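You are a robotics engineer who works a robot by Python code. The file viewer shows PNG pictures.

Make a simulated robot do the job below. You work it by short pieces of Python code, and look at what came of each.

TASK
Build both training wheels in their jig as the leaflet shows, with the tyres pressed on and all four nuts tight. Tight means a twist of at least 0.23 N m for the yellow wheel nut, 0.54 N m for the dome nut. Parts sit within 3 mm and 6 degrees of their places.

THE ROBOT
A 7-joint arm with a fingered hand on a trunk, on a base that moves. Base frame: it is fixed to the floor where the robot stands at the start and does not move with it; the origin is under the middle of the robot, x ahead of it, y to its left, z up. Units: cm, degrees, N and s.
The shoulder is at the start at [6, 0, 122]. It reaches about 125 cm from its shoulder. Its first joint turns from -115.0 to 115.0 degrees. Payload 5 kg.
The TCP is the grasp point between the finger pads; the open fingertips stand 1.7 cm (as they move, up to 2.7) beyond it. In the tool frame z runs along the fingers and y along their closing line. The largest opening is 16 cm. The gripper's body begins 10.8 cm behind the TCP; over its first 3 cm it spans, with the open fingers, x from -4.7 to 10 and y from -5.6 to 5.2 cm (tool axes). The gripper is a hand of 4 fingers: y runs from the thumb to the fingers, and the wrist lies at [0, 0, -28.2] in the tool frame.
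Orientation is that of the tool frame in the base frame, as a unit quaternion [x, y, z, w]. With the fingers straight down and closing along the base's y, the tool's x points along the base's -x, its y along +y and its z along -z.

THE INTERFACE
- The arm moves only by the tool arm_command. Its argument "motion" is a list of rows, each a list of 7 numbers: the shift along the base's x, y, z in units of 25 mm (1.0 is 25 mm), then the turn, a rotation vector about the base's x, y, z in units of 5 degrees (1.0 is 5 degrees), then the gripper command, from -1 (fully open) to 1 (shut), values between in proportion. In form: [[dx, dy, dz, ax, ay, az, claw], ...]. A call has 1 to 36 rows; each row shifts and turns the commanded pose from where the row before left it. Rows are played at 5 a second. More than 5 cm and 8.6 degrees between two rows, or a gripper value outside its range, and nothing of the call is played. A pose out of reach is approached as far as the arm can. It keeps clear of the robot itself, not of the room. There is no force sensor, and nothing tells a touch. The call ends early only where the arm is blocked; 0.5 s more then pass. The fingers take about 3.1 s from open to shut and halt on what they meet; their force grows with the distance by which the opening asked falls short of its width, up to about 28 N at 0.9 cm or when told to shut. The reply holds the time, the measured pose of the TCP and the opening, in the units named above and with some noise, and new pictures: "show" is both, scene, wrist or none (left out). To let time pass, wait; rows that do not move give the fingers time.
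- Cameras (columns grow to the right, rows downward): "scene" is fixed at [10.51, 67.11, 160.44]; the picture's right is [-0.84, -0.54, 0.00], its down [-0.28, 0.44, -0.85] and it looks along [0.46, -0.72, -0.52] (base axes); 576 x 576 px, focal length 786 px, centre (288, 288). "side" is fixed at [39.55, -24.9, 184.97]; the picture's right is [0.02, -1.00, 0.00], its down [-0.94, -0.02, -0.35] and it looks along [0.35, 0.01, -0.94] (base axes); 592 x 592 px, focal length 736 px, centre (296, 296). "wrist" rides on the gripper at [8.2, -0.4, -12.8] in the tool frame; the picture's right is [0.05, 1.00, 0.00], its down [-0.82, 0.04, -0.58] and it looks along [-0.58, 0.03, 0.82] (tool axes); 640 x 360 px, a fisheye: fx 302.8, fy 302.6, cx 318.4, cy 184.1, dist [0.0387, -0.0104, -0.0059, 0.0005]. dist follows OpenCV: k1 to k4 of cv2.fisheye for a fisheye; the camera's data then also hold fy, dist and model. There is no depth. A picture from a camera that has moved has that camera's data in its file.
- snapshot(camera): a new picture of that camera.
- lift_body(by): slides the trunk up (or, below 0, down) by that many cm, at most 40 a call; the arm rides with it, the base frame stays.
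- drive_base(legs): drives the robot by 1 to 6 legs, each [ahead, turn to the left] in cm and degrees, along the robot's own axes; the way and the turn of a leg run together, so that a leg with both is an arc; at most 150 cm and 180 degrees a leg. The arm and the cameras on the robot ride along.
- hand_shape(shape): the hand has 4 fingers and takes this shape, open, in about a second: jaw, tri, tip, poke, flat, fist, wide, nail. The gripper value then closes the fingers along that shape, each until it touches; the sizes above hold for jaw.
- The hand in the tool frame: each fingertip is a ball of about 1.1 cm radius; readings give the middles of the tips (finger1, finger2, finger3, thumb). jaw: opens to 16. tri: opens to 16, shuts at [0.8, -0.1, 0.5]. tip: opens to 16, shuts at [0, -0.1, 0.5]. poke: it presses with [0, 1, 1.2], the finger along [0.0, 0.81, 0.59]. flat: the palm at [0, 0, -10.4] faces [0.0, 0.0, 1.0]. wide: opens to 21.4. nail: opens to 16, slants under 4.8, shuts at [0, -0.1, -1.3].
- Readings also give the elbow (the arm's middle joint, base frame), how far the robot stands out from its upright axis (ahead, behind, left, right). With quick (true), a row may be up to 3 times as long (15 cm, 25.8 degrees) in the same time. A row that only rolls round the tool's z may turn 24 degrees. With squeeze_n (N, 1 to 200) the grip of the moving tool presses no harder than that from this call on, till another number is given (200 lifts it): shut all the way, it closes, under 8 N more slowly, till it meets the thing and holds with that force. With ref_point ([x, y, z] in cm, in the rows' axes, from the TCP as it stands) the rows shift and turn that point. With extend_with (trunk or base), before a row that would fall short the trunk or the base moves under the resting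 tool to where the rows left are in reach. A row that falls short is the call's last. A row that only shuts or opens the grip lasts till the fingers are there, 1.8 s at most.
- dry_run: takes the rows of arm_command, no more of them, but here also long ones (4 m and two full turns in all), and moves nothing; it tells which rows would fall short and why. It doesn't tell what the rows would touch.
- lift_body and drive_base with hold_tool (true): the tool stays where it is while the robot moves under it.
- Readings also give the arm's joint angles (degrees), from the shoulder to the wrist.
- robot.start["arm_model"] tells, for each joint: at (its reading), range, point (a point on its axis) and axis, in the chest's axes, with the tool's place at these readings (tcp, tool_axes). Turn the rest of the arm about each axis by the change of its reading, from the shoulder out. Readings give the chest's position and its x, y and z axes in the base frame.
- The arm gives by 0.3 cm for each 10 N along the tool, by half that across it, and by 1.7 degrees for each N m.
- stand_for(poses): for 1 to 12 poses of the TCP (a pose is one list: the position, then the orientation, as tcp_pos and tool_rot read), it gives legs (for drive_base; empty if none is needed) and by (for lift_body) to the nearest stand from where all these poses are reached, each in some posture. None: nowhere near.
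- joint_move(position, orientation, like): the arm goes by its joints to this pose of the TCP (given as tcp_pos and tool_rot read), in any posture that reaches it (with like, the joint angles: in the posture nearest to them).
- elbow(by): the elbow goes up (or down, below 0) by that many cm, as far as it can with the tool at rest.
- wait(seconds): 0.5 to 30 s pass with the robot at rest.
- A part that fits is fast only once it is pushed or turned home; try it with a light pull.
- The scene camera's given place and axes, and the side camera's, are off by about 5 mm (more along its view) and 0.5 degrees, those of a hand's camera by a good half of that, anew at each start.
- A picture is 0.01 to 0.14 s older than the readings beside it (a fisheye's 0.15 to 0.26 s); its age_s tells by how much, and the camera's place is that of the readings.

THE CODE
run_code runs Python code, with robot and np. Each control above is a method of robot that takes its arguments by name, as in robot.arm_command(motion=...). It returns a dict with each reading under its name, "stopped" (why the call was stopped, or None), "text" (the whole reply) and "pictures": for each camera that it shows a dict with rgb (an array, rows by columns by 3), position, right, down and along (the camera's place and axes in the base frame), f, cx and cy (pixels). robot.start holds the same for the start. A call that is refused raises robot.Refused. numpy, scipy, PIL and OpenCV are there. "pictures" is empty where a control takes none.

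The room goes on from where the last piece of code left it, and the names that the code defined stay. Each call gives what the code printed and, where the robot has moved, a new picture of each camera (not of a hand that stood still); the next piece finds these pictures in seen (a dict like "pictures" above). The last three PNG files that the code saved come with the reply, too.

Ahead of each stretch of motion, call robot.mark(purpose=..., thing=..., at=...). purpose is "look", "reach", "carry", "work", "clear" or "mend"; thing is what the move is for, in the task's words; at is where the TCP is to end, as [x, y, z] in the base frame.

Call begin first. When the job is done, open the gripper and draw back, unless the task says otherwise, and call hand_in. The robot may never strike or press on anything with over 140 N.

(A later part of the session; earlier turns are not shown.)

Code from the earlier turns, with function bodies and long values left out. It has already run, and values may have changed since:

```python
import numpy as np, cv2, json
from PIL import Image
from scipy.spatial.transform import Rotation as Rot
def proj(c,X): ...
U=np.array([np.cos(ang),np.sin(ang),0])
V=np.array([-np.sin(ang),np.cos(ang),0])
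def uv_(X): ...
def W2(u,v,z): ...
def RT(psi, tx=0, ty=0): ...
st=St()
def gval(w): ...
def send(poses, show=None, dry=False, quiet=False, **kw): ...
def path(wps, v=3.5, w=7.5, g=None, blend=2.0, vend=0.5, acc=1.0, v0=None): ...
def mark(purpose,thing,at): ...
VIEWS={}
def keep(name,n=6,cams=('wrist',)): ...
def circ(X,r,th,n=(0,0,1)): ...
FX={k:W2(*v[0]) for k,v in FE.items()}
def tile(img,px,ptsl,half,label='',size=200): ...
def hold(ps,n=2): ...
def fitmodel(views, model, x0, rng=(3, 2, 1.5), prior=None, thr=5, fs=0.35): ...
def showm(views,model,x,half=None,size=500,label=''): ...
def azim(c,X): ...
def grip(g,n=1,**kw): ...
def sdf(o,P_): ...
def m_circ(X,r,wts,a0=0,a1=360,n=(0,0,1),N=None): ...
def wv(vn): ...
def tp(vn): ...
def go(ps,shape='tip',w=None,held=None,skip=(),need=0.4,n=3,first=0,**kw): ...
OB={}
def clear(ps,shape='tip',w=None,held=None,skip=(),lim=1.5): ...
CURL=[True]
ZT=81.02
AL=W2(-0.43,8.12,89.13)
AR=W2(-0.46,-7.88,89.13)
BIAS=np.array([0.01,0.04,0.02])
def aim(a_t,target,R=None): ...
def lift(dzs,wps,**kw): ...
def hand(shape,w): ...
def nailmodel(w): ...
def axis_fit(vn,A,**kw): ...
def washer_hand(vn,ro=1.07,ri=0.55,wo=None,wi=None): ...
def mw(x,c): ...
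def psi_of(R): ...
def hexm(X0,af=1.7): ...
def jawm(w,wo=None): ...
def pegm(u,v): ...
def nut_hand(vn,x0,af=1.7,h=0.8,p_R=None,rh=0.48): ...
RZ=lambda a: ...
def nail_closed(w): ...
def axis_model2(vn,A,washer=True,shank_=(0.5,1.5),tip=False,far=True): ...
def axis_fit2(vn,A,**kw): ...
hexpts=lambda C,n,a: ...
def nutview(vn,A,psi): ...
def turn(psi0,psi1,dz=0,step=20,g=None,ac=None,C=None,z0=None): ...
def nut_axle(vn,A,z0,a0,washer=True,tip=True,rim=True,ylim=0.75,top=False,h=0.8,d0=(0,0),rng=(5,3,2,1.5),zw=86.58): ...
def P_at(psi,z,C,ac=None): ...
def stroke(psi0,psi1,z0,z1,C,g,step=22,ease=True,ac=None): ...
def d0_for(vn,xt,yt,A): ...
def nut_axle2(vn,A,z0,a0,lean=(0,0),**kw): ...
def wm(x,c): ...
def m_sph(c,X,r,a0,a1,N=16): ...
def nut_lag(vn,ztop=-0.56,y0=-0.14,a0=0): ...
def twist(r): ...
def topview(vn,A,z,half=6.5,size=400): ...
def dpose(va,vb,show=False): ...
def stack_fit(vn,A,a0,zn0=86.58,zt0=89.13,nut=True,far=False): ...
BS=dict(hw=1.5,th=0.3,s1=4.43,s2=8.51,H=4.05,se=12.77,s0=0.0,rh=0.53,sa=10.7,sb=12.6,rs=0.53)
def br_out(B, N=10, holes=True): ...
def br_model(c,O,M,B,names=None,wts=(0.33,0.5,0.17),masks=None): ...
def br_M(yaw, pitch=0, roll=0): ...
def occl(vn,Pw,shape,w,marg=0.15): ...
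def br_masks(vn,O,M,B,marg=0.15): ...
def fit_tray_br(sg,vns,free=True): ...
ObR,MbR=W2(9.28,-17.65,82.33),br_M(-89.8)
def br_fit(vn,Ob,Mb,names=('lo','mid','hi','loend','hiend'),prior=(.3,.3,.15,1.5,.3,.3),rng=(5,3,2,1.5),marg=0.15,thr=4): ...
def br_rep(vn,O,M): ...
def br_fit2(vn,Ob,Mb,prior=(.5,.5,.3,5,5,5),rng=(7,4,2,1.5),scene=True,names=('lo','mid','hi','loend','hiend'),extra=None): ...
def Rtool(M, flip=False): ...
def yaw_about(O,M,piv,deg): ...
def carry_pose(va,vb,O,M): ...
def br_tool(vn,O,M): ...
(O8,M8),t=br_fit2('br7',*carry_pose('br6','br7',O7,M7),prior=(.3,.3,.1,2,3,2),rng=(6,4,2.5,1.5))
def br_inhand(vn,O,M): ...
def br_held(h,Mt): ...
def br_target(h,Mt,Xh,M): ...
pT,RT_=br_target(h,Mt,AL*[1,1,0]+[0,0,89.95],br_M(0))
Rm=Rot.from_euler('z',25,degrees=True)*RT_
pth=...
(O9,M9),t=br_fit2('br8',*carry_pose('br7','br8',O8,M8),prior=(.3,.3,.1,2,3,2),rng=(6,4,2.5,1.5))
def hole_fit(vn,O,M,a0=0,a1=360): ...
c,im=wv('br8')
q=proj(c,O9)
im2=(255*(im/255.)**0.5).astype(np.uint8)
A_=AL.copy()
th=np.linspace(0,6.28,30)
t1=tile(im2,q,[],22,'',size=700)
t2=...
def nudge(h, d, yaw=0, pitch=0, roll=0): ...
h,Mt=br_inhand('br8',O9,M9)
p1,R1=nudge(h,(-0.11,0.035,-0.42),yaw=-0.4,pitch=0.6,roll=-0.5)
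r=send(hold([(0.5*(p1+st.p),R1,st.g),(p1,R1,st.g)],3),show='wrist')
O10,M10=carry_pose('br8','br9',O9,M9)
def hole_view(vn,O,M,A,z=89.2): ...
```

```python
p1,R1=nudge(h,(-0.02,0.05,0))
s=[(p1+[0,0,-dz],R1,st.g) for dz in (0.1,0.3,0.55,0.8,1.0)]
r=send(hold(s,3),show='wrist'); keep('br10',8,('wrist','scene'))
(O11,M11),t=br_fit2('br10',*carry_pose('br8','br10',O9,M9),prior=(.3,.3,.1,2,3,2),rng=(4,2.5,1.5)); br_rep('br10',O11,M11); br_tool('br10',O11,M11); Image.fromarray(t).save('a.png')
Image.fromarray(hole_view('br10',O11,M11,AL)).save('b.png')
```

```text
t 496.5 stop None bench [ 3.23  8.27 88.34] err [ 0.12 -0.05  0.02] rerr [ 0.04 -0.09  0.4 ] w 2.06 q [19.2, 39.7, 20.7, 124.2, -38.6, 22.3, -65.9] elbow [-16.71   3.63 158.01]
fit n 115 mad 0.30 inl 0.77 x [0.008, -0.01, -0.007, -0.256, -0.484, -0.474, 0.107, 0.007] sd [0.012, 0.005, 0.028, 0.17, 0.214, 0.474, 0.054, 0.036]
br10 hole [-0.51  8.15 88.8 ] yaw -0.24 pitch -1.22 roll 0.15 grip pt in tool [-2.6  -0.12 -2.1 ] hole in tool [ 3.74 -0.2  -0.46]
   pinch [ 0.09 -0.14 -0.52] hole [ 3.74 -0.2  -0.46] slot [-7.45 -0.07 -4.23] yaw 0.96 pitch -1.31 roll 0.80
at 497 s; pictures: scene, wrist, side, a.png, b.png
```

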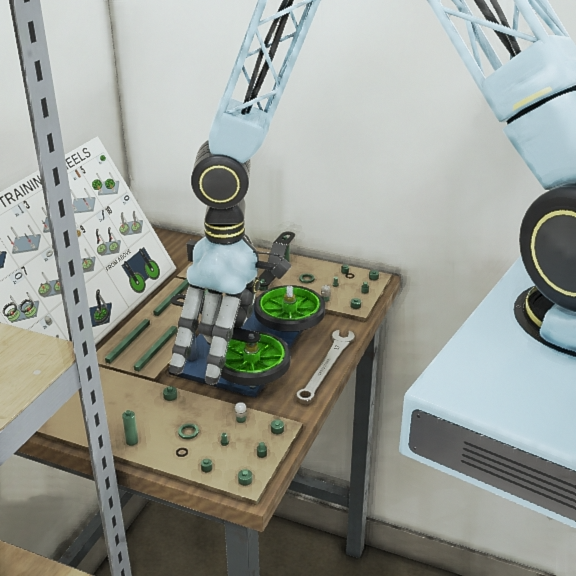

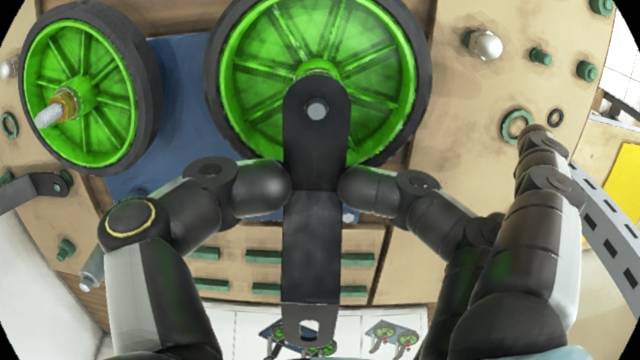

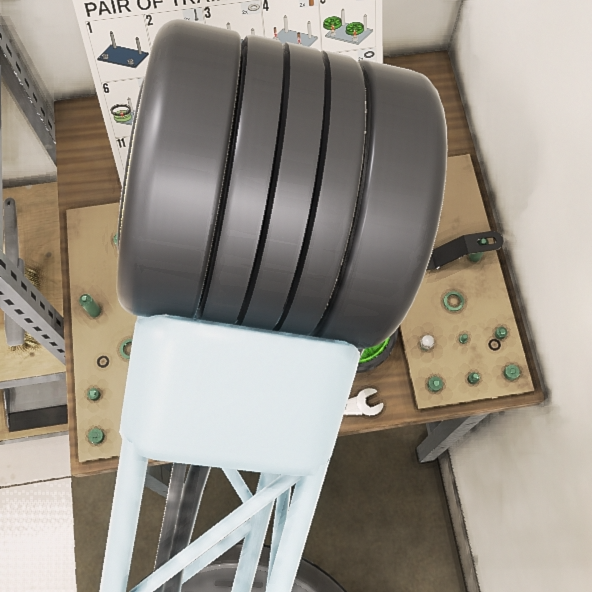

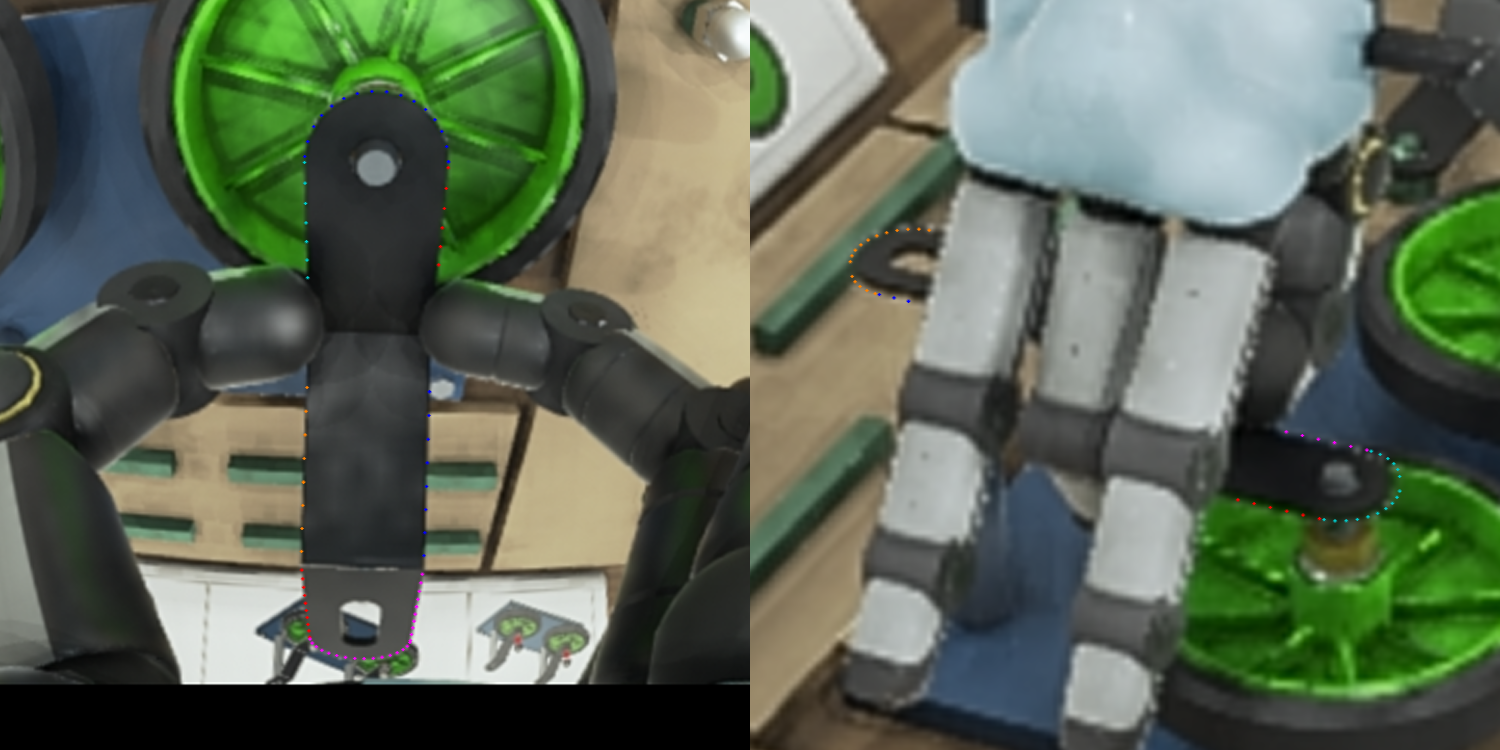

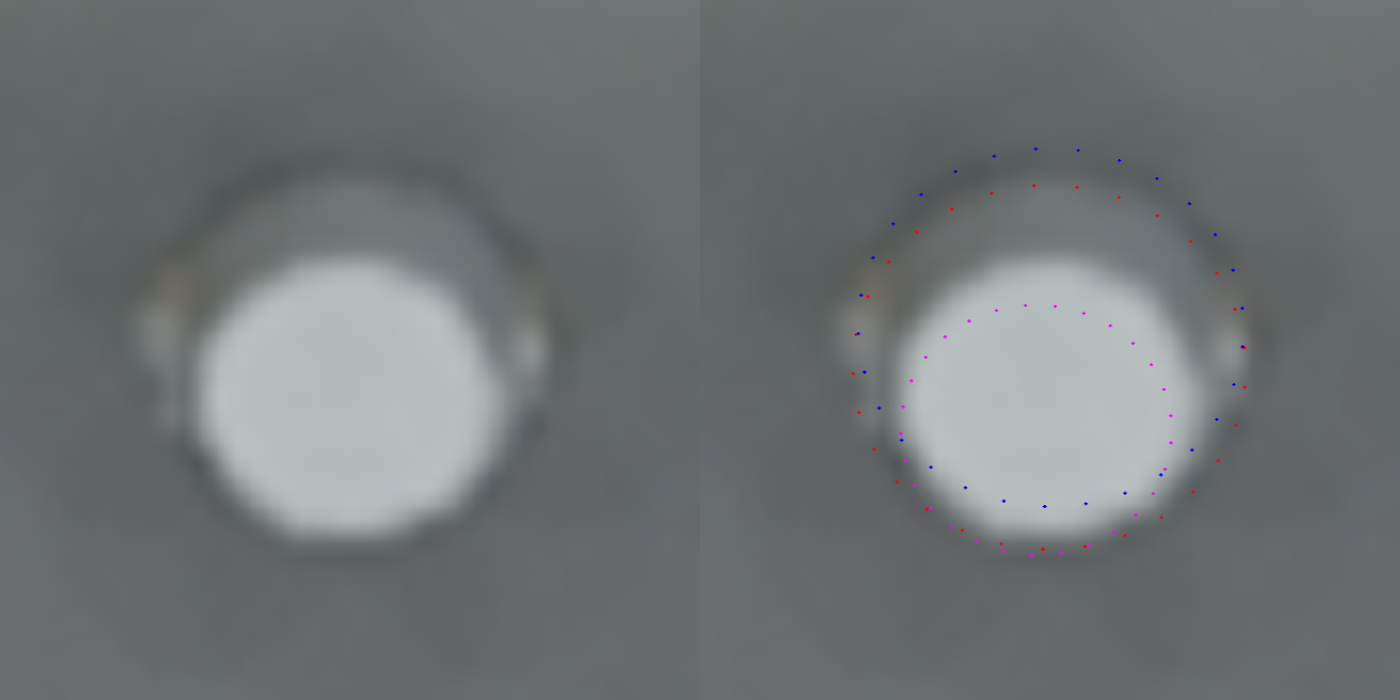

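```python
def slot_view(vn,O,M,sg,half=26):
    c,im=wv(vn); S_=O+M@np.array([11.5,0,4.02]); q=proj(c,S_); th=np.linspace(0,6.28,30)
    pin=W2(10.65,0.125+8*sg,92.3); ol=[np.vstack([O+(a[1]+[0,0,dz])@M.T for a in br_out(BS) if a[0].startswith('slot')]) for dz in (0.145,-0.145)]
    return np.hstack([tile(im,q,[],half,'',size=700),tile(im,q,[proj(c,ol[0]),proj(c,ol[1]),proj(c,circ(pin,0.42,th))],half,'',size=700)])
c,im=wv('br10'); th=np.linspace(0,6.28,24)
ts=[tile(im,proj(c,X),[proj(c,circ(X,rr,th))],16,'',size=350) for X,rr in ((W2(10.65,-7.875,92.3),0.42),(FX['scFL'],0.54),(AR*[1,1,0]+[0,0,89.24],0.39),(FX['Lblk'],0.885))]
Image.fromarray(np.vstack([slot_view('br10',O11,M11,1),np.hstack(ts)])).save('a.png')
```

```text
at 497 s; pictures: a.png
```

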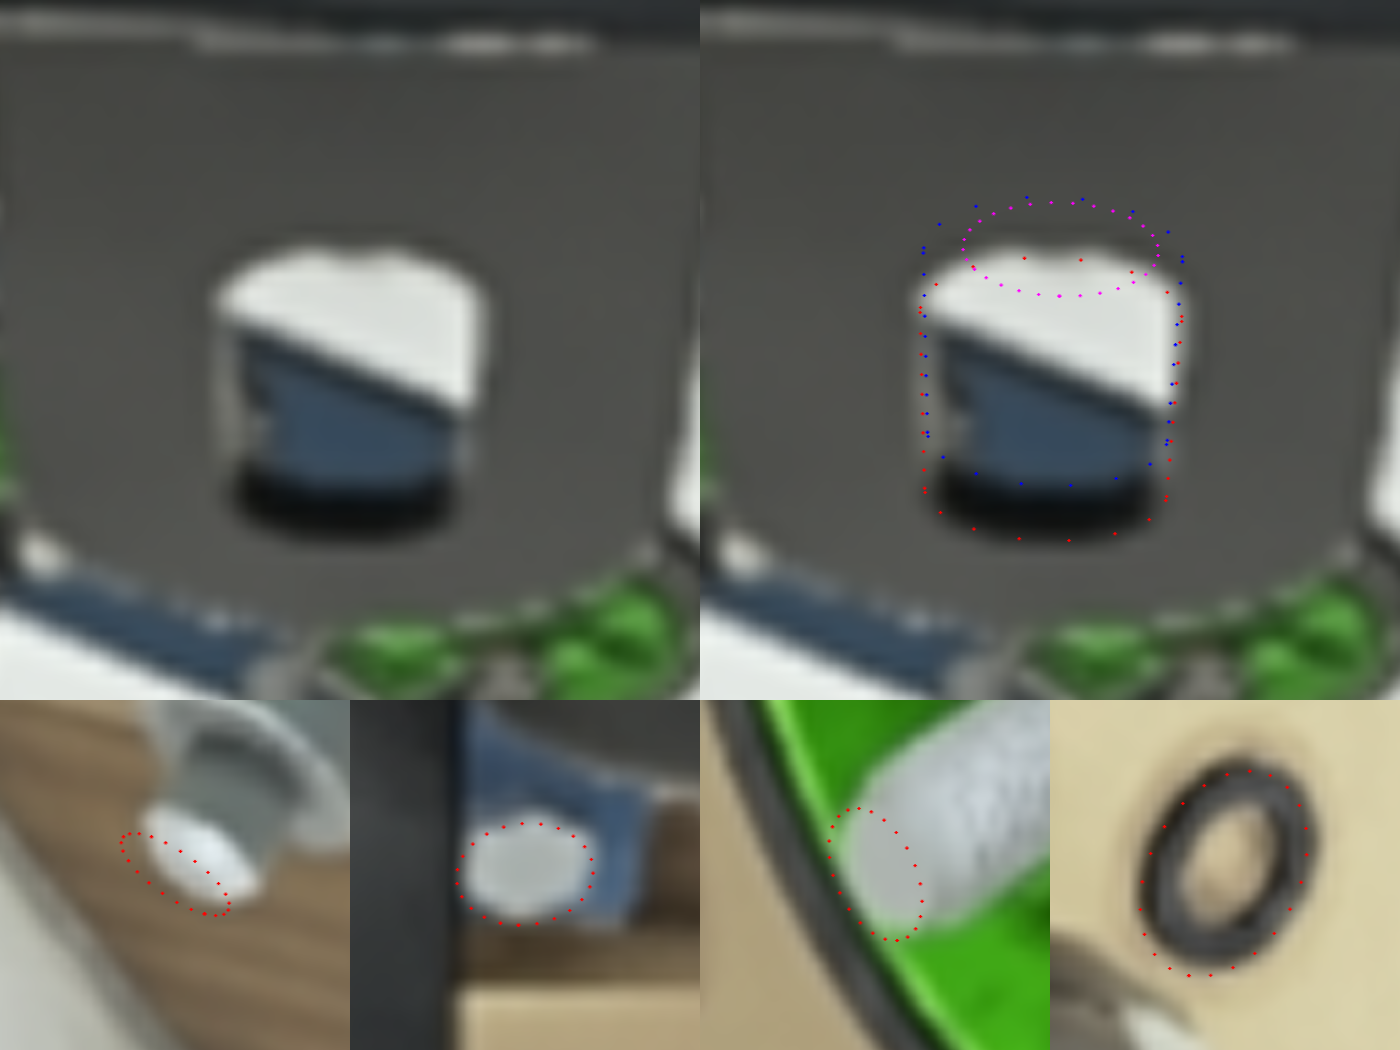

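```python
s=[(st.p+[0,0,-dz]+0.01*V,st.R,st.g) for dz in (0.15,0.4,0.7,0.95,1.12)]
r=send(hold(s,3),show='wrist'); keep('br11',8,('wrist','scene'))
(O12,M12),t=br_fit2('br11',*carry_pose('br8','br11',O9,M9),prior=(.3,.3,.1,2,3,2),rng=(4,2.5,1.5)); br_rep('br11',O12,M12); br_tool('br11',O12,M12); Image.fromarray(t).save('a.png')
Image.fromarray(slot_view('br11',O12,M12,1)).save('b.png')
```

```text
t 498.2 stop None bench [ 3.34  8.44 87.19] err [ 0.19  0.13 -0.01] rerr [ 0.06 -0.28  0.44] w 1.83 q [18.1, 40.7, 19.5, 124.1, -39.4, 21.1, -65.1] elbow [-15.73   3.77 157.04]
fit n 119 mad 0.30 inl 0.81 x [0.006, -0.1, -0.033, 0.269, -1.024, 1.15, 0.111, -0.087] sd [0.012, 0.005, 0.025, 0.154, 0.18, 0.435, 0.049, 0.029]
br11 hole [-0.43  8.22 87.67] yaw 0.35 pitch -1.56 roll 1.77 grip pt in tool [-2.6  -0.21 -2.07] hole in tool [ 3.75 -0.3  -0.49]
   pinch [ 0.1  -0.21 -0.52] hole [ 3.75 -0.3  -0.49] slot [-7.47 -0.18 -4.15] yaw 1.52 pitch -1.84 roll 2.44
at 498 s; pictures: scene, wrist, side, a.png, b.png
```

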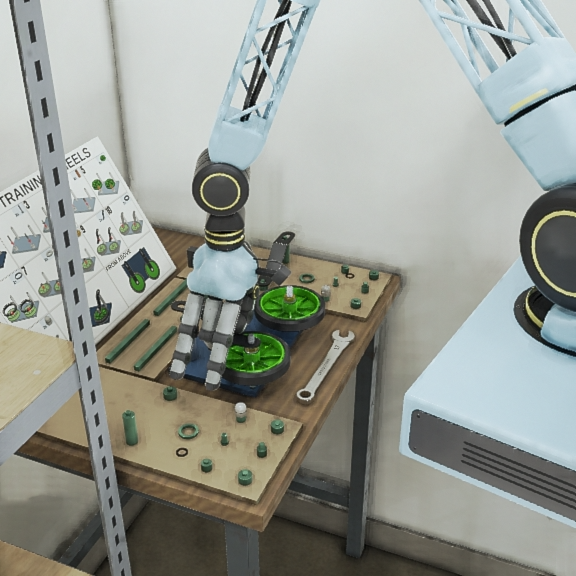

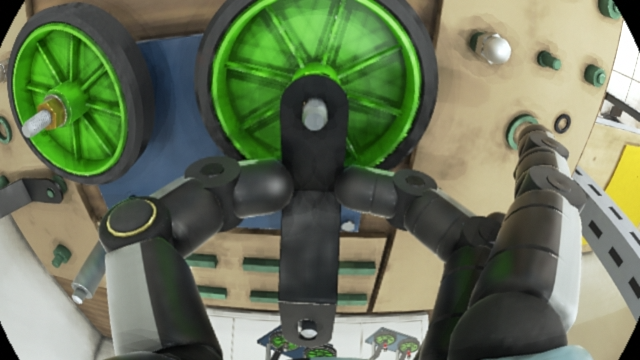

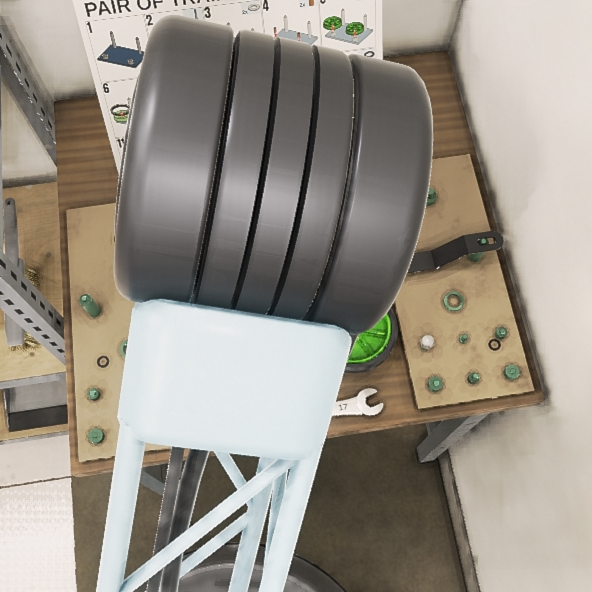

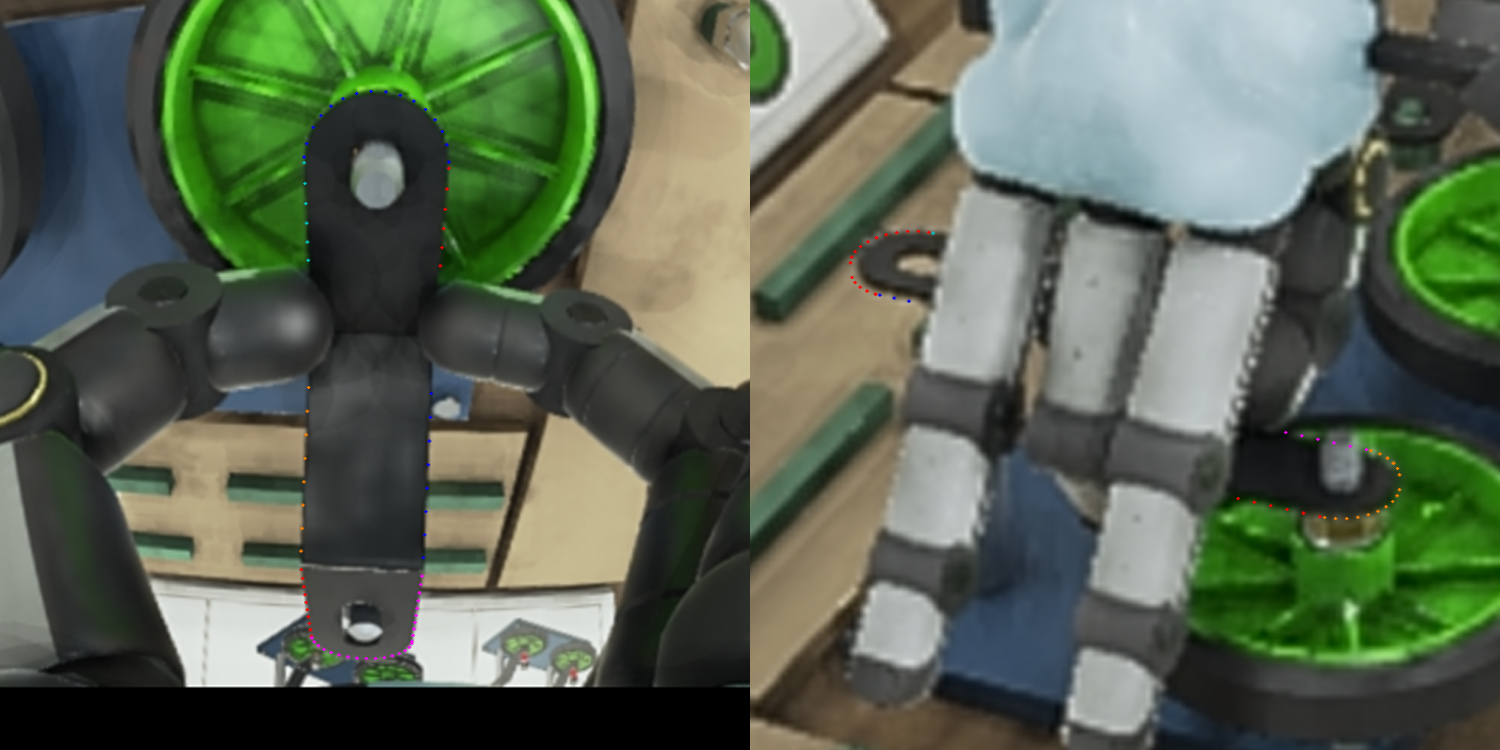

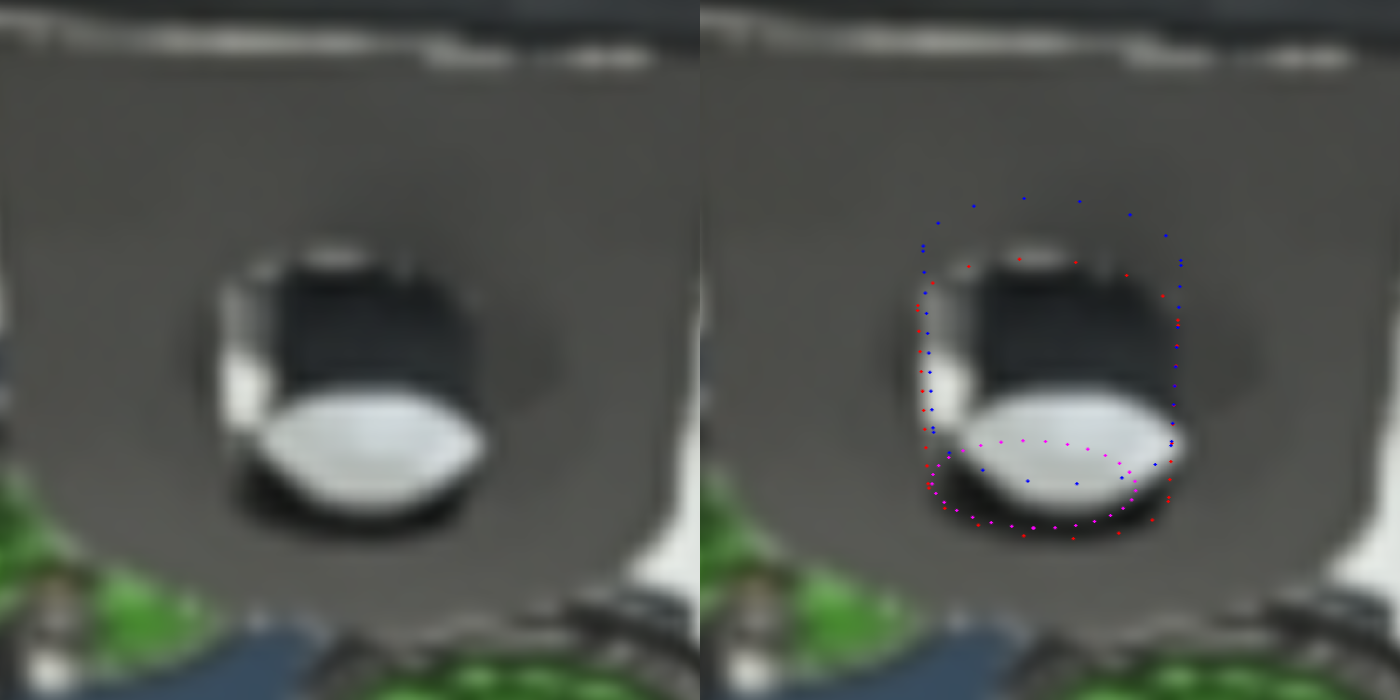

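```python
for k in ('wpegR','hubR','domeR','spegR','spegpinR','pegDR','wall','trayR'): print(k,OB[k])
for k in list(OB):
    if k.startswith('br') and k.endswith('R') and k!='brPostR': del OB[k]
OB['brLoPegR']=('c',np.array([9.26,-17.7,82.2]),1.2,0.0); OB['brLoPinR']=('c',np.array([9.26,-17.7,83.1]),0.42,0.0)
CURL[0]=False
nm,S=hand('nail',4.0)
def clr_pose(p,R,nm,S,skip=()):
    P_=uv_(p+R.apply(S[:,:3])); b=(9,)
    for n,o in OB.items():
        if n in skip or n.startswith('tray') or n=='table': continue
        d=sdf(o,P_)-S[:,3]; j=np.argmin(d)
        if d[j]<b[0]: b=(round(float(d[j]),2),nm[j],n)
    return b
for flip in (False,True):
  for s_ in (0.6,1.0,1.5,2.2,3.0,3.9,9.1):
    row=[]
    for dps,tx,ty in ((0,0,0),(-3,0,0),(3,0,0),(0,-3,0),(-3,-3,0),(3,-3,0),(-3,-3,-8),(-3,-3,8)):
        R=Rot.from_euler('z',dps,degrees=True)*Rtool(MbR,flip)*Rot.from_euler('xy',[tx,ty],degrees=True)
        p=aim([0.1,-0.18,-0.62],ObR+MbR@np.array([s_,0,0.145+(4.02 if s_>8 else 0)]),R); b=clr_pose(p,R,nm,S,('brLoPegR','brPostR')); row.append('%.2f %s'%(b[0],b[2]))
    print(flip,s_,row)
CURL[0]=True
ims=[]
for vn in ('br5','br6'):
    im=VIEWS[vn]['wrist']['rgb']; ims.append(cv2.resize(im[90:200,100:200],None,fx=6,fy=6,interpolation=cv2.INTER_CUBIC))
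Image.fromarray(np.hstack(ims)).save('a.png')
```

```text
wpegR ('c', array([ 20.06, -23.88,  83.3 ]), 1.3, np.float64(0.0))
hubR ('c', array([-0.45, -7.88, 86.4 ]), 1.32, np.float64(0.0))
domeR ('c', array([ -3.5 , -18.43,  84.1 ]), 1.0, np.float64(0.0))
spegR ('c', array([ -3.46, -23.98,  81.55]), 0.56, 0.0)
spegpinR ('c', array([ -3.46, -23.98,  82.75]), 0.38, 0.0)
pegDR ('c', array([ -3.5 , -29.52,  82.3 ]), 0.87, 0.0)
wall ('b', array([-200.,  -60.,    0.]), array([ 60. , -34.1, 300. ]))
trayR ('b', array([-12.5 , -32.42,   0.  ]), array([ 27.5 , -15.43,  80.98]))
False 0.6 ['0.61 wpegR', '0.02 wpegR', '1.17 wpegR', '0.85 wpegR', '0.32 wpegR', '1.40 wpegR', '0.29 pinR', '-0.09 wpegR']
False 1.0 ['0.29 wpegR', '-0.25 wpegR', '0.84 wpegR', '0.59 wpegR', '0.08 wpegR', '1.09 wpegR', '0.33 pinR', '-0.29 wpegR']
False 1.5 ['-0.06 wpegR', '-0.50 wpegR', '0.46 wpegR', '0.28 wpegR', '-0.13 wpegR', '0.74 wpegR', '0.28 wpegR', '-0.47 wpegR']
False 2.2 ['-0.42 wpegR', '-0.61 wpegR', '-0.00 wpegR', '-0.03 wpegR', '-0.28 wpegR', '0.36 wpegR', '0.12 wpegR', '-0.62 wpegR']
False 3.0 ['-0.57 wpegR', '-0.60 wpegR', '-0.38 wpegR', '-0.18 wpegR', '-0.24 wpegR', '0.03 wpegR', '0.10 wpegR', '-0.50 wpegR']
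False 3.9 ['-0.47 wpegR', '-0.29 wpegR', '-0.49 wpegR', '-0.08 wpegR', '0.07 wpegR', '-0.08 wpegR', '0.27 wpegR', '-0.08 wpegR']
False 9.1 ['0.60 wall', '0.73 wall', '0.49 wall', '0.60 wall', '0.77 wall', '0.45 wall', '2.74 wall', '-2.85 wall']
True 0.6 ['-0.07 asmR', '-0.60 asmR', '0.42 domeR', '-0.02 asmR', '-0.56 asmR', '0.43 domeR', '-0.05 asmR', '-1.08 asmR']
True 1.0 ['0.33 asmR', '-0.21 asmR', '0.03 domeR', '0.37 asmR', '-0.17 asmR', '0.03 domeR', '0.34 asmR', '-0.73 asmR']
True 1.5 ['0.19 domeR', '0.29 asmR', '-0.47 domeR', '0.19 domeR', '0.32 asmR', '-0.47 domeR', '0.65 domeR', '-0.24 asmR']
True 2.2 ['-0.51 domeR', '0.16 domeR', '-1.17 domeR', '-0.50 domeR', '0.17 domeR', '-1.17 domeR', '-0.03 domeR', '0.35 domeR']
True 3.0 ['-1.31 domeR', '-0.63 domeR', '-1.87 domeR', '-1.20 domeR', '-0.62 domeR', '-1.20 domeR', '-0.71 domeR', '-0.44 domeR']
True 3.9 ['-1.87 domeR', '-1.50 domeR', '-1.31 domeR', '-1.20 domeR', '-1.20 domeR', '-1.20 domeR', '-0.78 domeR', '-1.31 domeR']
True 9.1 ['-2.99 wall', '-2.99 wall', '-2.96 wall', '-2.98 wall', '-3.02 wall', '-2.93 wall', '-4.68 wall', '-1.19 wall']
at 498 s; pictures: a.png
```

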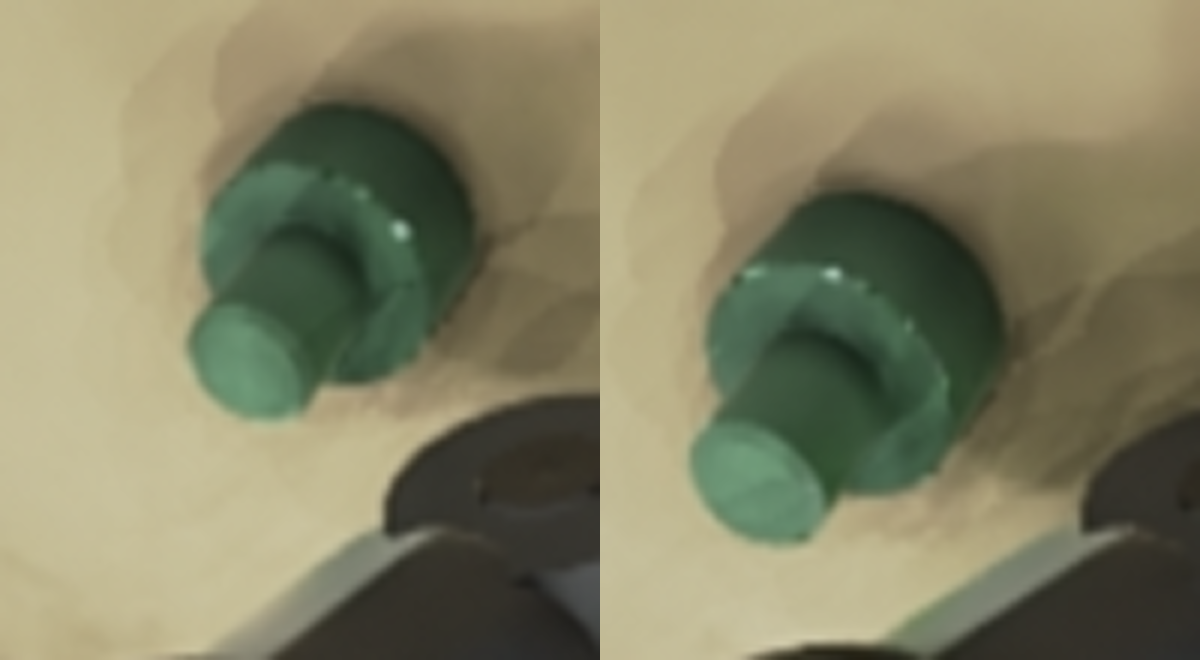

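```python
vs=[wv(v) for v in ('br1','br3','br5','br6')]
def m(x,c):
    C=W2(x[0],x[1],0); az=azim(c,C); G=(-0.6,0.5,0)
    return [m_circ(C+[0,0,ZT],x[2],(1,0,0),az-70,az+70,N=12),m_circ(C+[0,0,x[3]],x[2],(0,-1,0),az-70,az+70,N=12),m_circ(C+[0,0,x[5]],x[4],(0,-1,0),az-70,az+70,N=10),m_circ(C+[0,0,x[5]],x[4],(1,0,0),az+110,az+250,N=10)]
x=fitmodel(vs,m,[20.05,24.12,1.25,82.2,0.6,83.7],prior=[.1,.1,.2,.3,.2,.5],rng=(5,3,2,1.5),thr=3)
Image.fromarray(np.hstack(showm(vs,m,x,size=400))).save('a.png'); xp=x
```

```text
fit n 153 mad 0.34 inl 0.75 x [20.101, 24.151, 1.186, 82.177, 0.53, 83.591] sd [0.016, 0.018, 0.018, 0.018, 0.007, 0.024]
at 498 s; pictures: a.png
```

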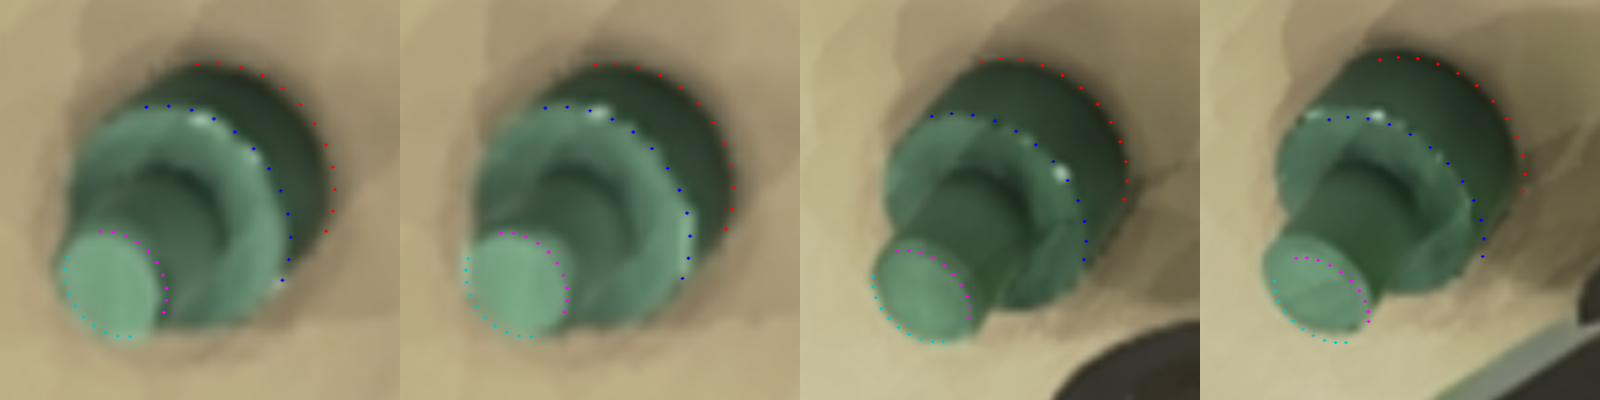

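```python
for sd,vv in (('L',24.14),('R',-23.88)):
    OB['wpeg'+sd]=('c',np.array([20.08,vv,82.2]),1.2,0.0); OB['wpegpin'+sd]=('c',np.array([20.08,vv,83.6]),0.58,0.0)
for s_ in (1.0,1.5,2.2,3.0,3.65,3.9):
    row=[]
    for dps,tx,ty in ((0,0,0),(-1.5,0,0),(-3,0,0),(0,-2,0),(-1.5,-2,0),(0,-2,-4),(-1.5,-2,-4),(-2,-3,-5)):
        R=Rot.from_euler('z',dps,degrees=True)*Rtool(MbR)*Rot.from_euler('xy',[tx,ty],degrees=True)
        p=aim([0.1,-0.18,-0.62],ObR+MbR@np.array([s_,0,0.145]),R); b=clr_pose(p,R,nm,S,('brLoPegR','brPostR')); row.append('%.2f %s'%(b[0],b[2]))
    print(s_,row)
```

```text
1.0 ['0.80 wpegpinR', '0.50 wpegpinR', '0.22 wpegpinR', '0.95 wpegpinR', '0.68 wpegpinR', '1.15 wpegpinR', '0.87 wpegpinR', '0.93 wpegpinR']
1.5 ['0.40 wpegpinR', '0.13 wpegpinR', '-0.11 wpegpinR', '0.58 wpegpinR', '0.34 wpegpinR', '0.78 wpegpinR', '0.52 wpegpinR', '0.61 wpegpinR']
2.2 ['-0.06 wpegpinR', '-0.24 wpegpinR', '-0.37 wpegpinR', '0.19 wpegpinR', '-0.00 wpegpinR', '0.36 wpegpinR', '0.17 wpegpinR', '0.31 wpegpinR']
3.0 ['-0.30 wpegpinR', '-0.34 wpegpinR', '-0.34 wpegpinR', '-0.04 wpegpinR', '-0.10 wpegpinR', '0.11 wpegpinR', '0.04 wpegpinR', '0.21 wpegpinR']
3.65 ['-0.23 wpegpinR', '-0.16 wpegpinR', '-0.04 wpegpinR', '0.03 wpegpinR', '0.09 wpegpinR', '0.13 wpegpinR', '0.16 wpegpinR', '0.33 wpegpinR']
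3.9 ['-0.13 wpegpinR', '-0.02 wpegpinR', '0.13 wpegpinR', '0.12 wpegpinR', '0.21 wpegpinR', '0.20 wpegpinR', '0.26 wpegpinR', '0.42 wpegpinR']
at 498 s; pictures: none, as the robot has not moved
```

```python
def add_br(sd):
    vv=8.125 if sd=='L' else -7.875
    OB['BLo'+sd]=('b',np.array([-1.95,vv-1.5,87.3]),np.array([4.1,vv+1.5,87.7]))
    for i in range(8): OB['BM%d%s'%(i,sd)]=('b',np.array([3.95+i*.51,vv-1.5,87.3+i*.5]),np.array([4.55+i*.51,vv+1.5,88.25+i*.5]))
    OB['BHi'+sd]=('b',np.array([8.05,vv-1.5,91.35]),np.array([13.85,vv+1.5,91.8]))
add_br('L')
mark('clear','left bracket',st.p+[0,0,5.5])
r=grip(gval(4.2),2,squeeze_n=200); keep('br12',4,('wrist','scene'))
PNR=np.array([3.8,0,0.145]); a_p=np.array([0.1,-0.2,-0.68])
Rg=Rot.from_euler('z',-1.2,degrees=True)*Rtool(MbR)*Rot.from_euler('xy',[-2,-3],degrees=True)
pg=aim(a_p,ObR+MbR@PNR,Rg); ph=pg+[0,0,1.9]; print(uv_(pg),psi_of(Rg))
pth=lift([0.5,1.7,3.4],[(st.p+[0,0,6.0],st.R),(W2(4.5,0,93.6),RT(-20)),(W2(9.0,-19,92.5),Rg),(ph+[0,0,4],Rg),(ph,Rg)],v=3.0,w=7.8,acc=1.0,blend=2.0,vend=0.4)
print(len(pth),clear(pth,'nail',4.2)[:8]); print(send(pth,dry=True))
(O13,M13),t=br_fit2('br12',AL*[1,1,0]+[0,0,87.52],br_M(0),prior=(.3,.3,.1,2,3,2),rng=(4,2.5,1.5)); br_rep('br12',O13,M13); Image.fromarray(t).save('a.png')
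```

```text
t 499.8 stop None bench [ 3.33  8.43 87.21] err [0.19 0.12 0.01] rerr [ 0.08 -0.29  0.4 ] w 4.12 q [18.2, 40.7, 19.5, 124.1, -39.4, 21.1, -65.1] elbow [-16.1    3.47 157.01]
[  9.5  -21.63  81.79] -90.89528567018722
21 [((0.85, 'thumb', 0), 'BLoL'), ((0.87, 'thumb', 0), 'BM0L'), ((0.92, 'f2', 11), 'pinR'), ((1.09, 'thumb', 0), 'BM1L'), ((1.29, 'f2', 0), 'asmL'), ((1.42, 'f2', 1), 'BM2L'), ((1.44, 'idle', 8), 'pinL'), ((1.45, 'f2', 11), 'postR')]
every row is in reach
fingertips at the last pose, as now bent (base frame): [[96.3, -39.1, 85.4], [87.6, -43.5, 85.0], [97.2, -45.0, 85.7], [81.2, -44.5, 85.0]]
fit n 119 mad 0.27 inl 0.83 x [0.096, 0.125, -0.108, -0.356, -0.895, 0.333, 0.028, -0.02] sd [0.018, 0.005, 0.026, 0.138, 0.195, 0.377, 0.045, 0.033]
br12 hole [-0.36  8.29 87.51] yaw -0.35 pitch -0.90 roll 0.33 grip pt in tool [-2.65 -0.16 -1.97] hole in tool [ 3.68 -0.22 -0.32]
at 500 s; pictures: scene, wrist, side, a.png
```

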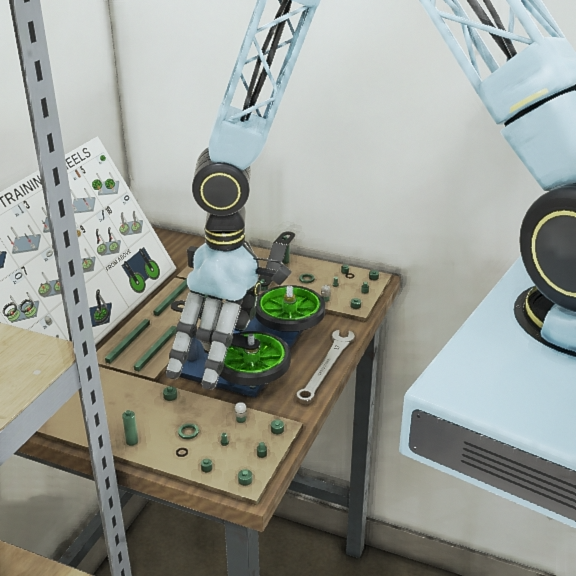

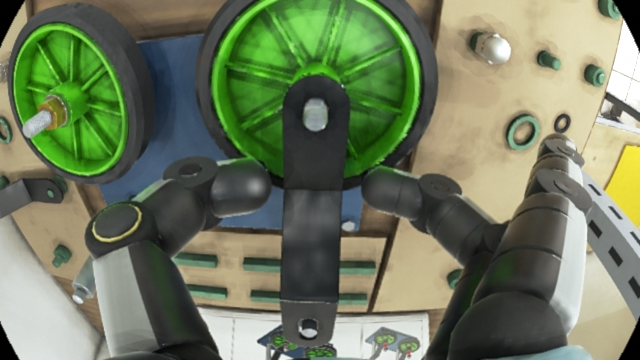

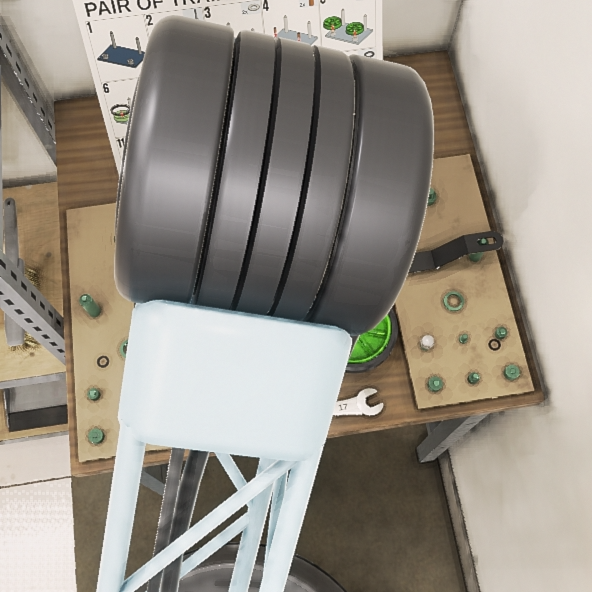

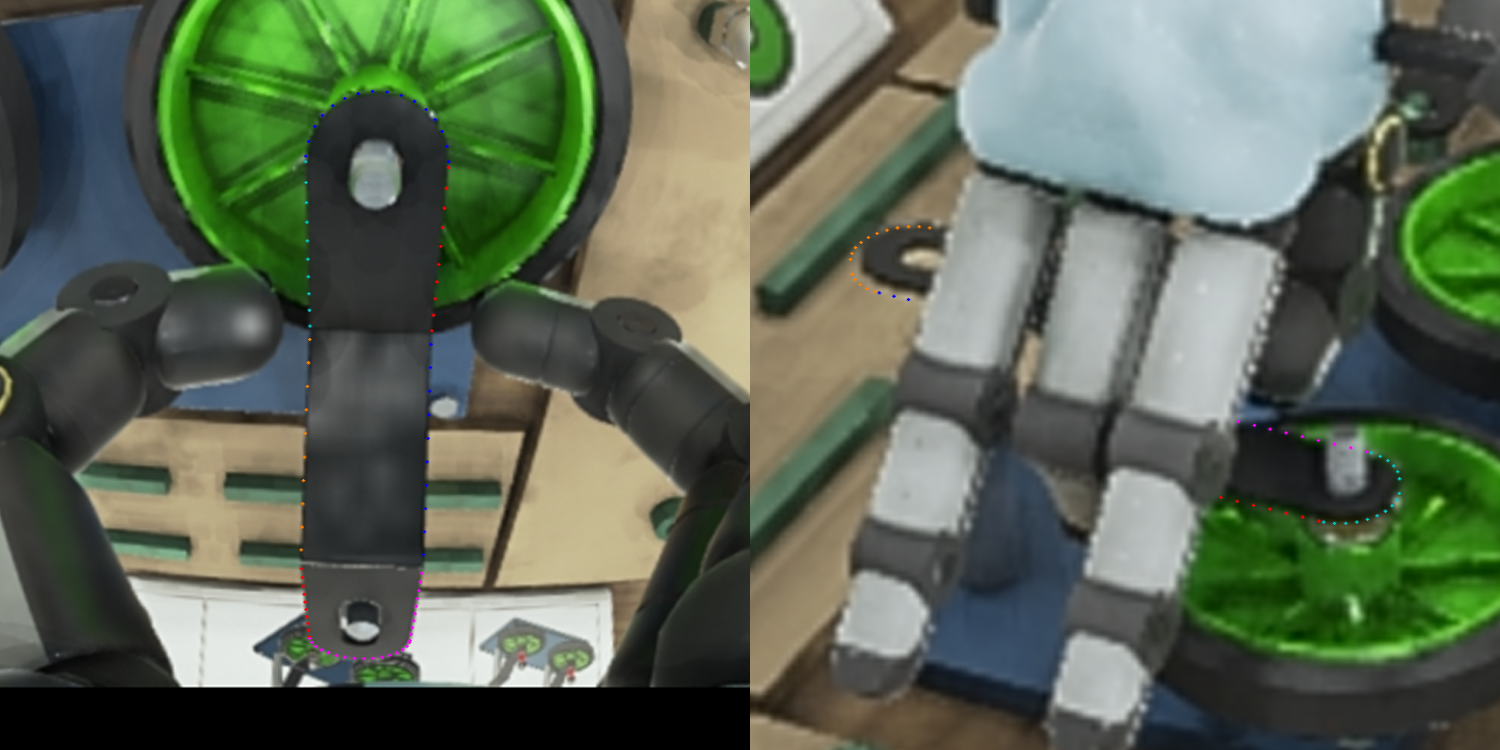

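```python
mark('reach','right bracket',pg)
r=go(pth,'nail',4.2,need=0.6); keep('bR1',6,('wrist','scene')); print(r['fingertips'])
(O6,M6),t=br_fit2('bR1',ObR,MbR,prior=(.3,.3,.03,2,.05,.2),rng=(4,2.5,1.5)); br_rep('bR1',O6,M6); Image.fromarray(t).save('a.png')
PN=PNR; br_tool('bR1',O6,M6)
```

```text
21 rows [((0.85, 'thumb', 0), 'BLoL'), ((0.87, 'thumb', 0), 'BM0L'), ((0.92, 'f2', 11), 'pinR'), ((1.09, 'thumb', 0), 'BM1L'), ((1.29, 'f2', 0), 'asmL')]
t 504.7 stop None bench [  9.49 -21.9   83.75] err [ 0.04 -0.27  0.06] rerr [-0.08  0.04  0.25] w 4.08 q [27.8, 52.1, 4.4, 97.3, -10.3, 27.7, -26.0] elbow [-14.98  -6.29 148.98]
[[2.94, 12.52, -1.51], [0.03, 3.06, -1.19], [-2.94, 12.4, -1.44], [0.01, -3.41, -1.39]]
fit n 151 mad 0.18 inl 0.86 x [0.025, -0.1, 0.044, 0.135, -0.881, 0.056, 0.107, 0.112] sd [0.004, 0.012, 0.028, 0.089, 0.222, 0.217, 0.025, 0.044]
bR1 hole [  9.29 -17.72  82.47] yaw -89.66 pitch -0.88 roll 0.06 grip pt in tool [-2.17 -0.12 -0.3 ] hole in tool [ 4.24 -0.29  1.04]
   pinch [ 0.44 -0.22  1.16] hole [ 4.24 -0.29  1.04] slot [-7.11  0.03 -2.19] yaw 0.95 pitch -3.99 roll -1.83
at 505 s; pictures: scene, wrist, side, a.png
```

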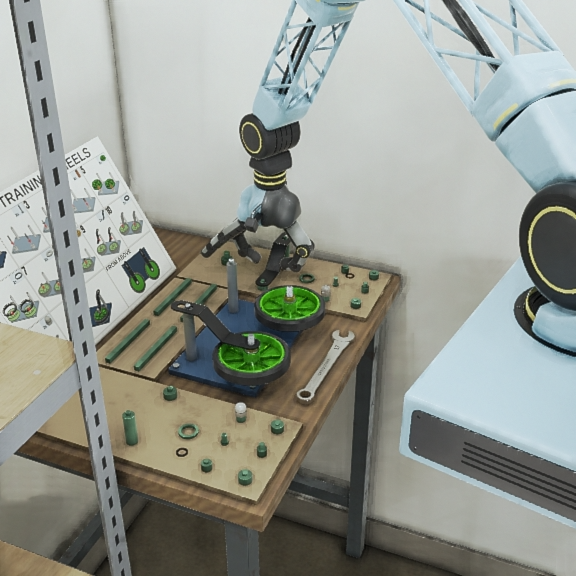

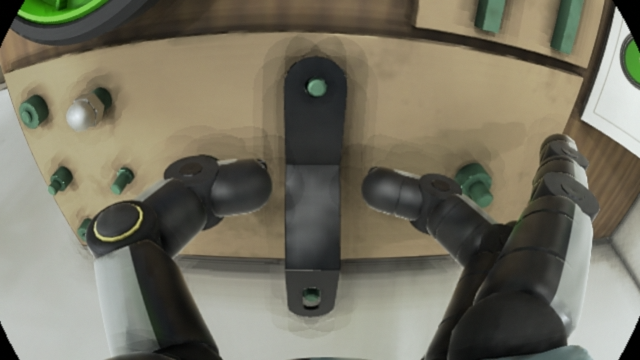

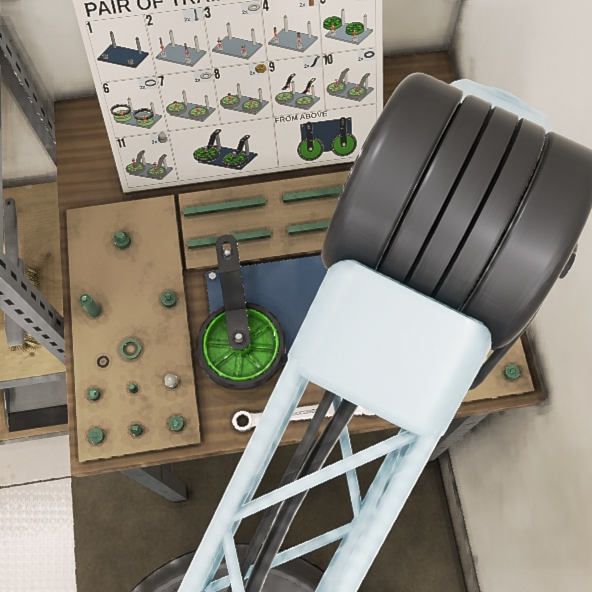

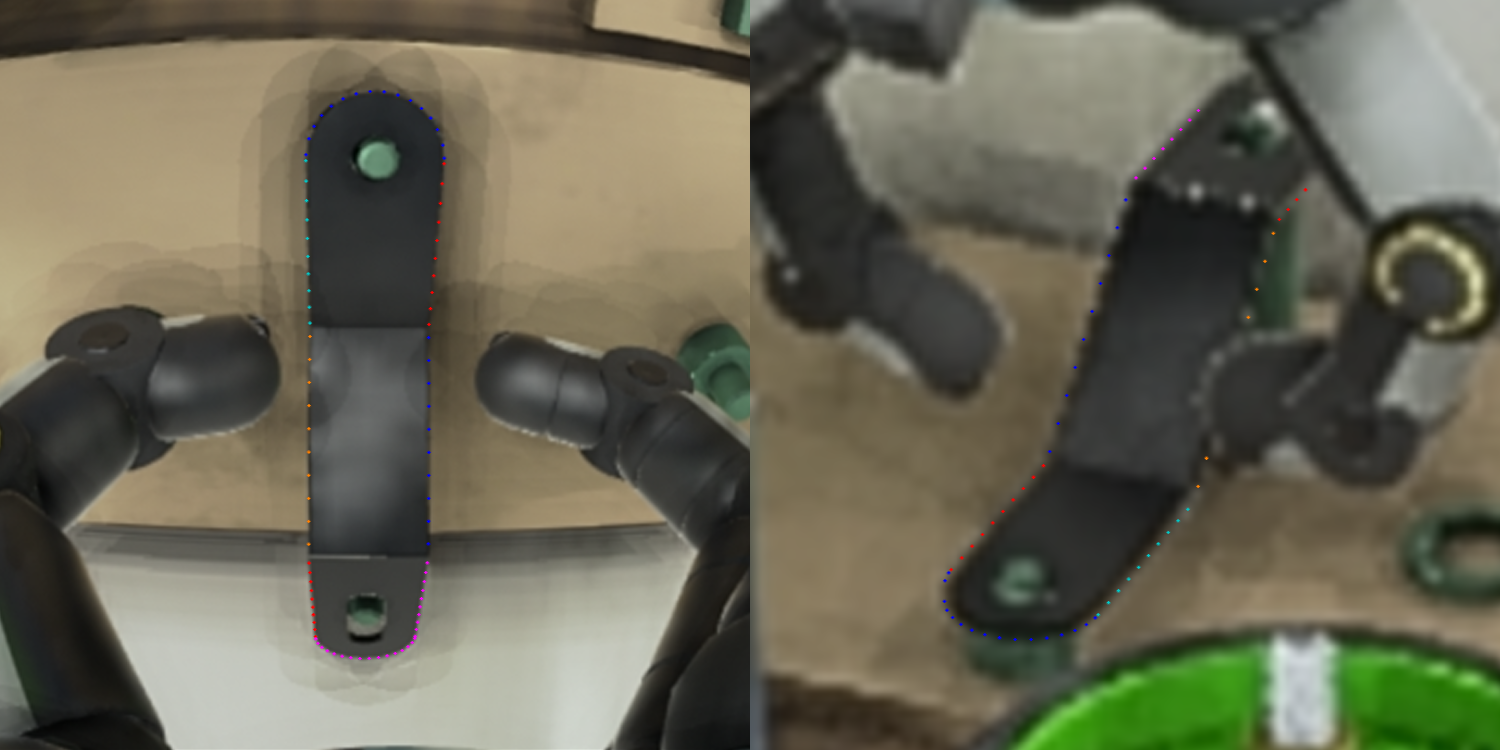

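```python
p,R=tp('bR1'); cur=R.inv().apply(O6+M6@PN-p); pg2=st.p+R.apply(cur-np.array([0.17,-0.24,-0.68])); print(uv_(pg2))
pg2[2]=min(pg2[2],81.82)
r=send(hold(path([(pg2,st.R)],v=0.9,vend=0.3),1))
r=grip(1.0,3,squeeze_n=14); keep('bR2',6,('wrist','scene')); print(r['fingertips'])
(O7,M7),t=br_fit2('bR2',O6,M6,prior=(.3,.3,.1,2,1,1),rng=(4,2.5,1.5)); br_rep('bR2',O7,M7); br_tool('bR2',O7,M7); Image.fromarray(t).save('a.png')
```

```text
[  9.58 -21.46  81.84]
t 505.7 stop None bench [  9.47 -21.62  81.91] err [-0.08 -0.18  0.09] rerr [-0.01  0.04  0.26] w 4.08 q [27.3, 53.9, 4.1, 96.8, -10.4, 26.5, -25.7] elbow [-14.06  -6.41 147.95]
t 507.8 stop None bench [  9.73 -21.59  81.98] err [ 0.17 -0.11  0.16] rerr [-0.05 -0.07  0.27] w 2.09 q [27.4, 53.8, 4.2, 96.8, -10.4, 26.4, -25.7] elbow [-13.91  -6.6  147.98]
[[3.09, 11.45, -0.63], [-0.02, 1.85, -1.28], [-2.93, 11.93, -0.98], [0.0, -2.71, -1.44]]
fit n 122 mad 0.16 inl 0.96 x [0.068, 0.056, 0.028, -0.471, -0.223, -0.22, 0.177, 0.124] sd [0.005, 0.012, 0.026, 0.133, 0.197, 0.331, 0.026, 0.044]
bR2 hole [  9.41 -17.66  82.52] yaw -90.14 pitch -1.10 roll -0.17 grip pt in tool [-2.52 -0.23 -2.09] hole in tool [ 3.89 -0.35 -0.77]
   pinch [ 0.09 -0.31 -0.63] hole [ 3.89 -0.35 -0.77] slot [-7.47 -0.11 -3.96] yaw 0.45 pitch -4.18 roll -2.20
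at 508 s; pictures: scene, wrist, side, a.png
```

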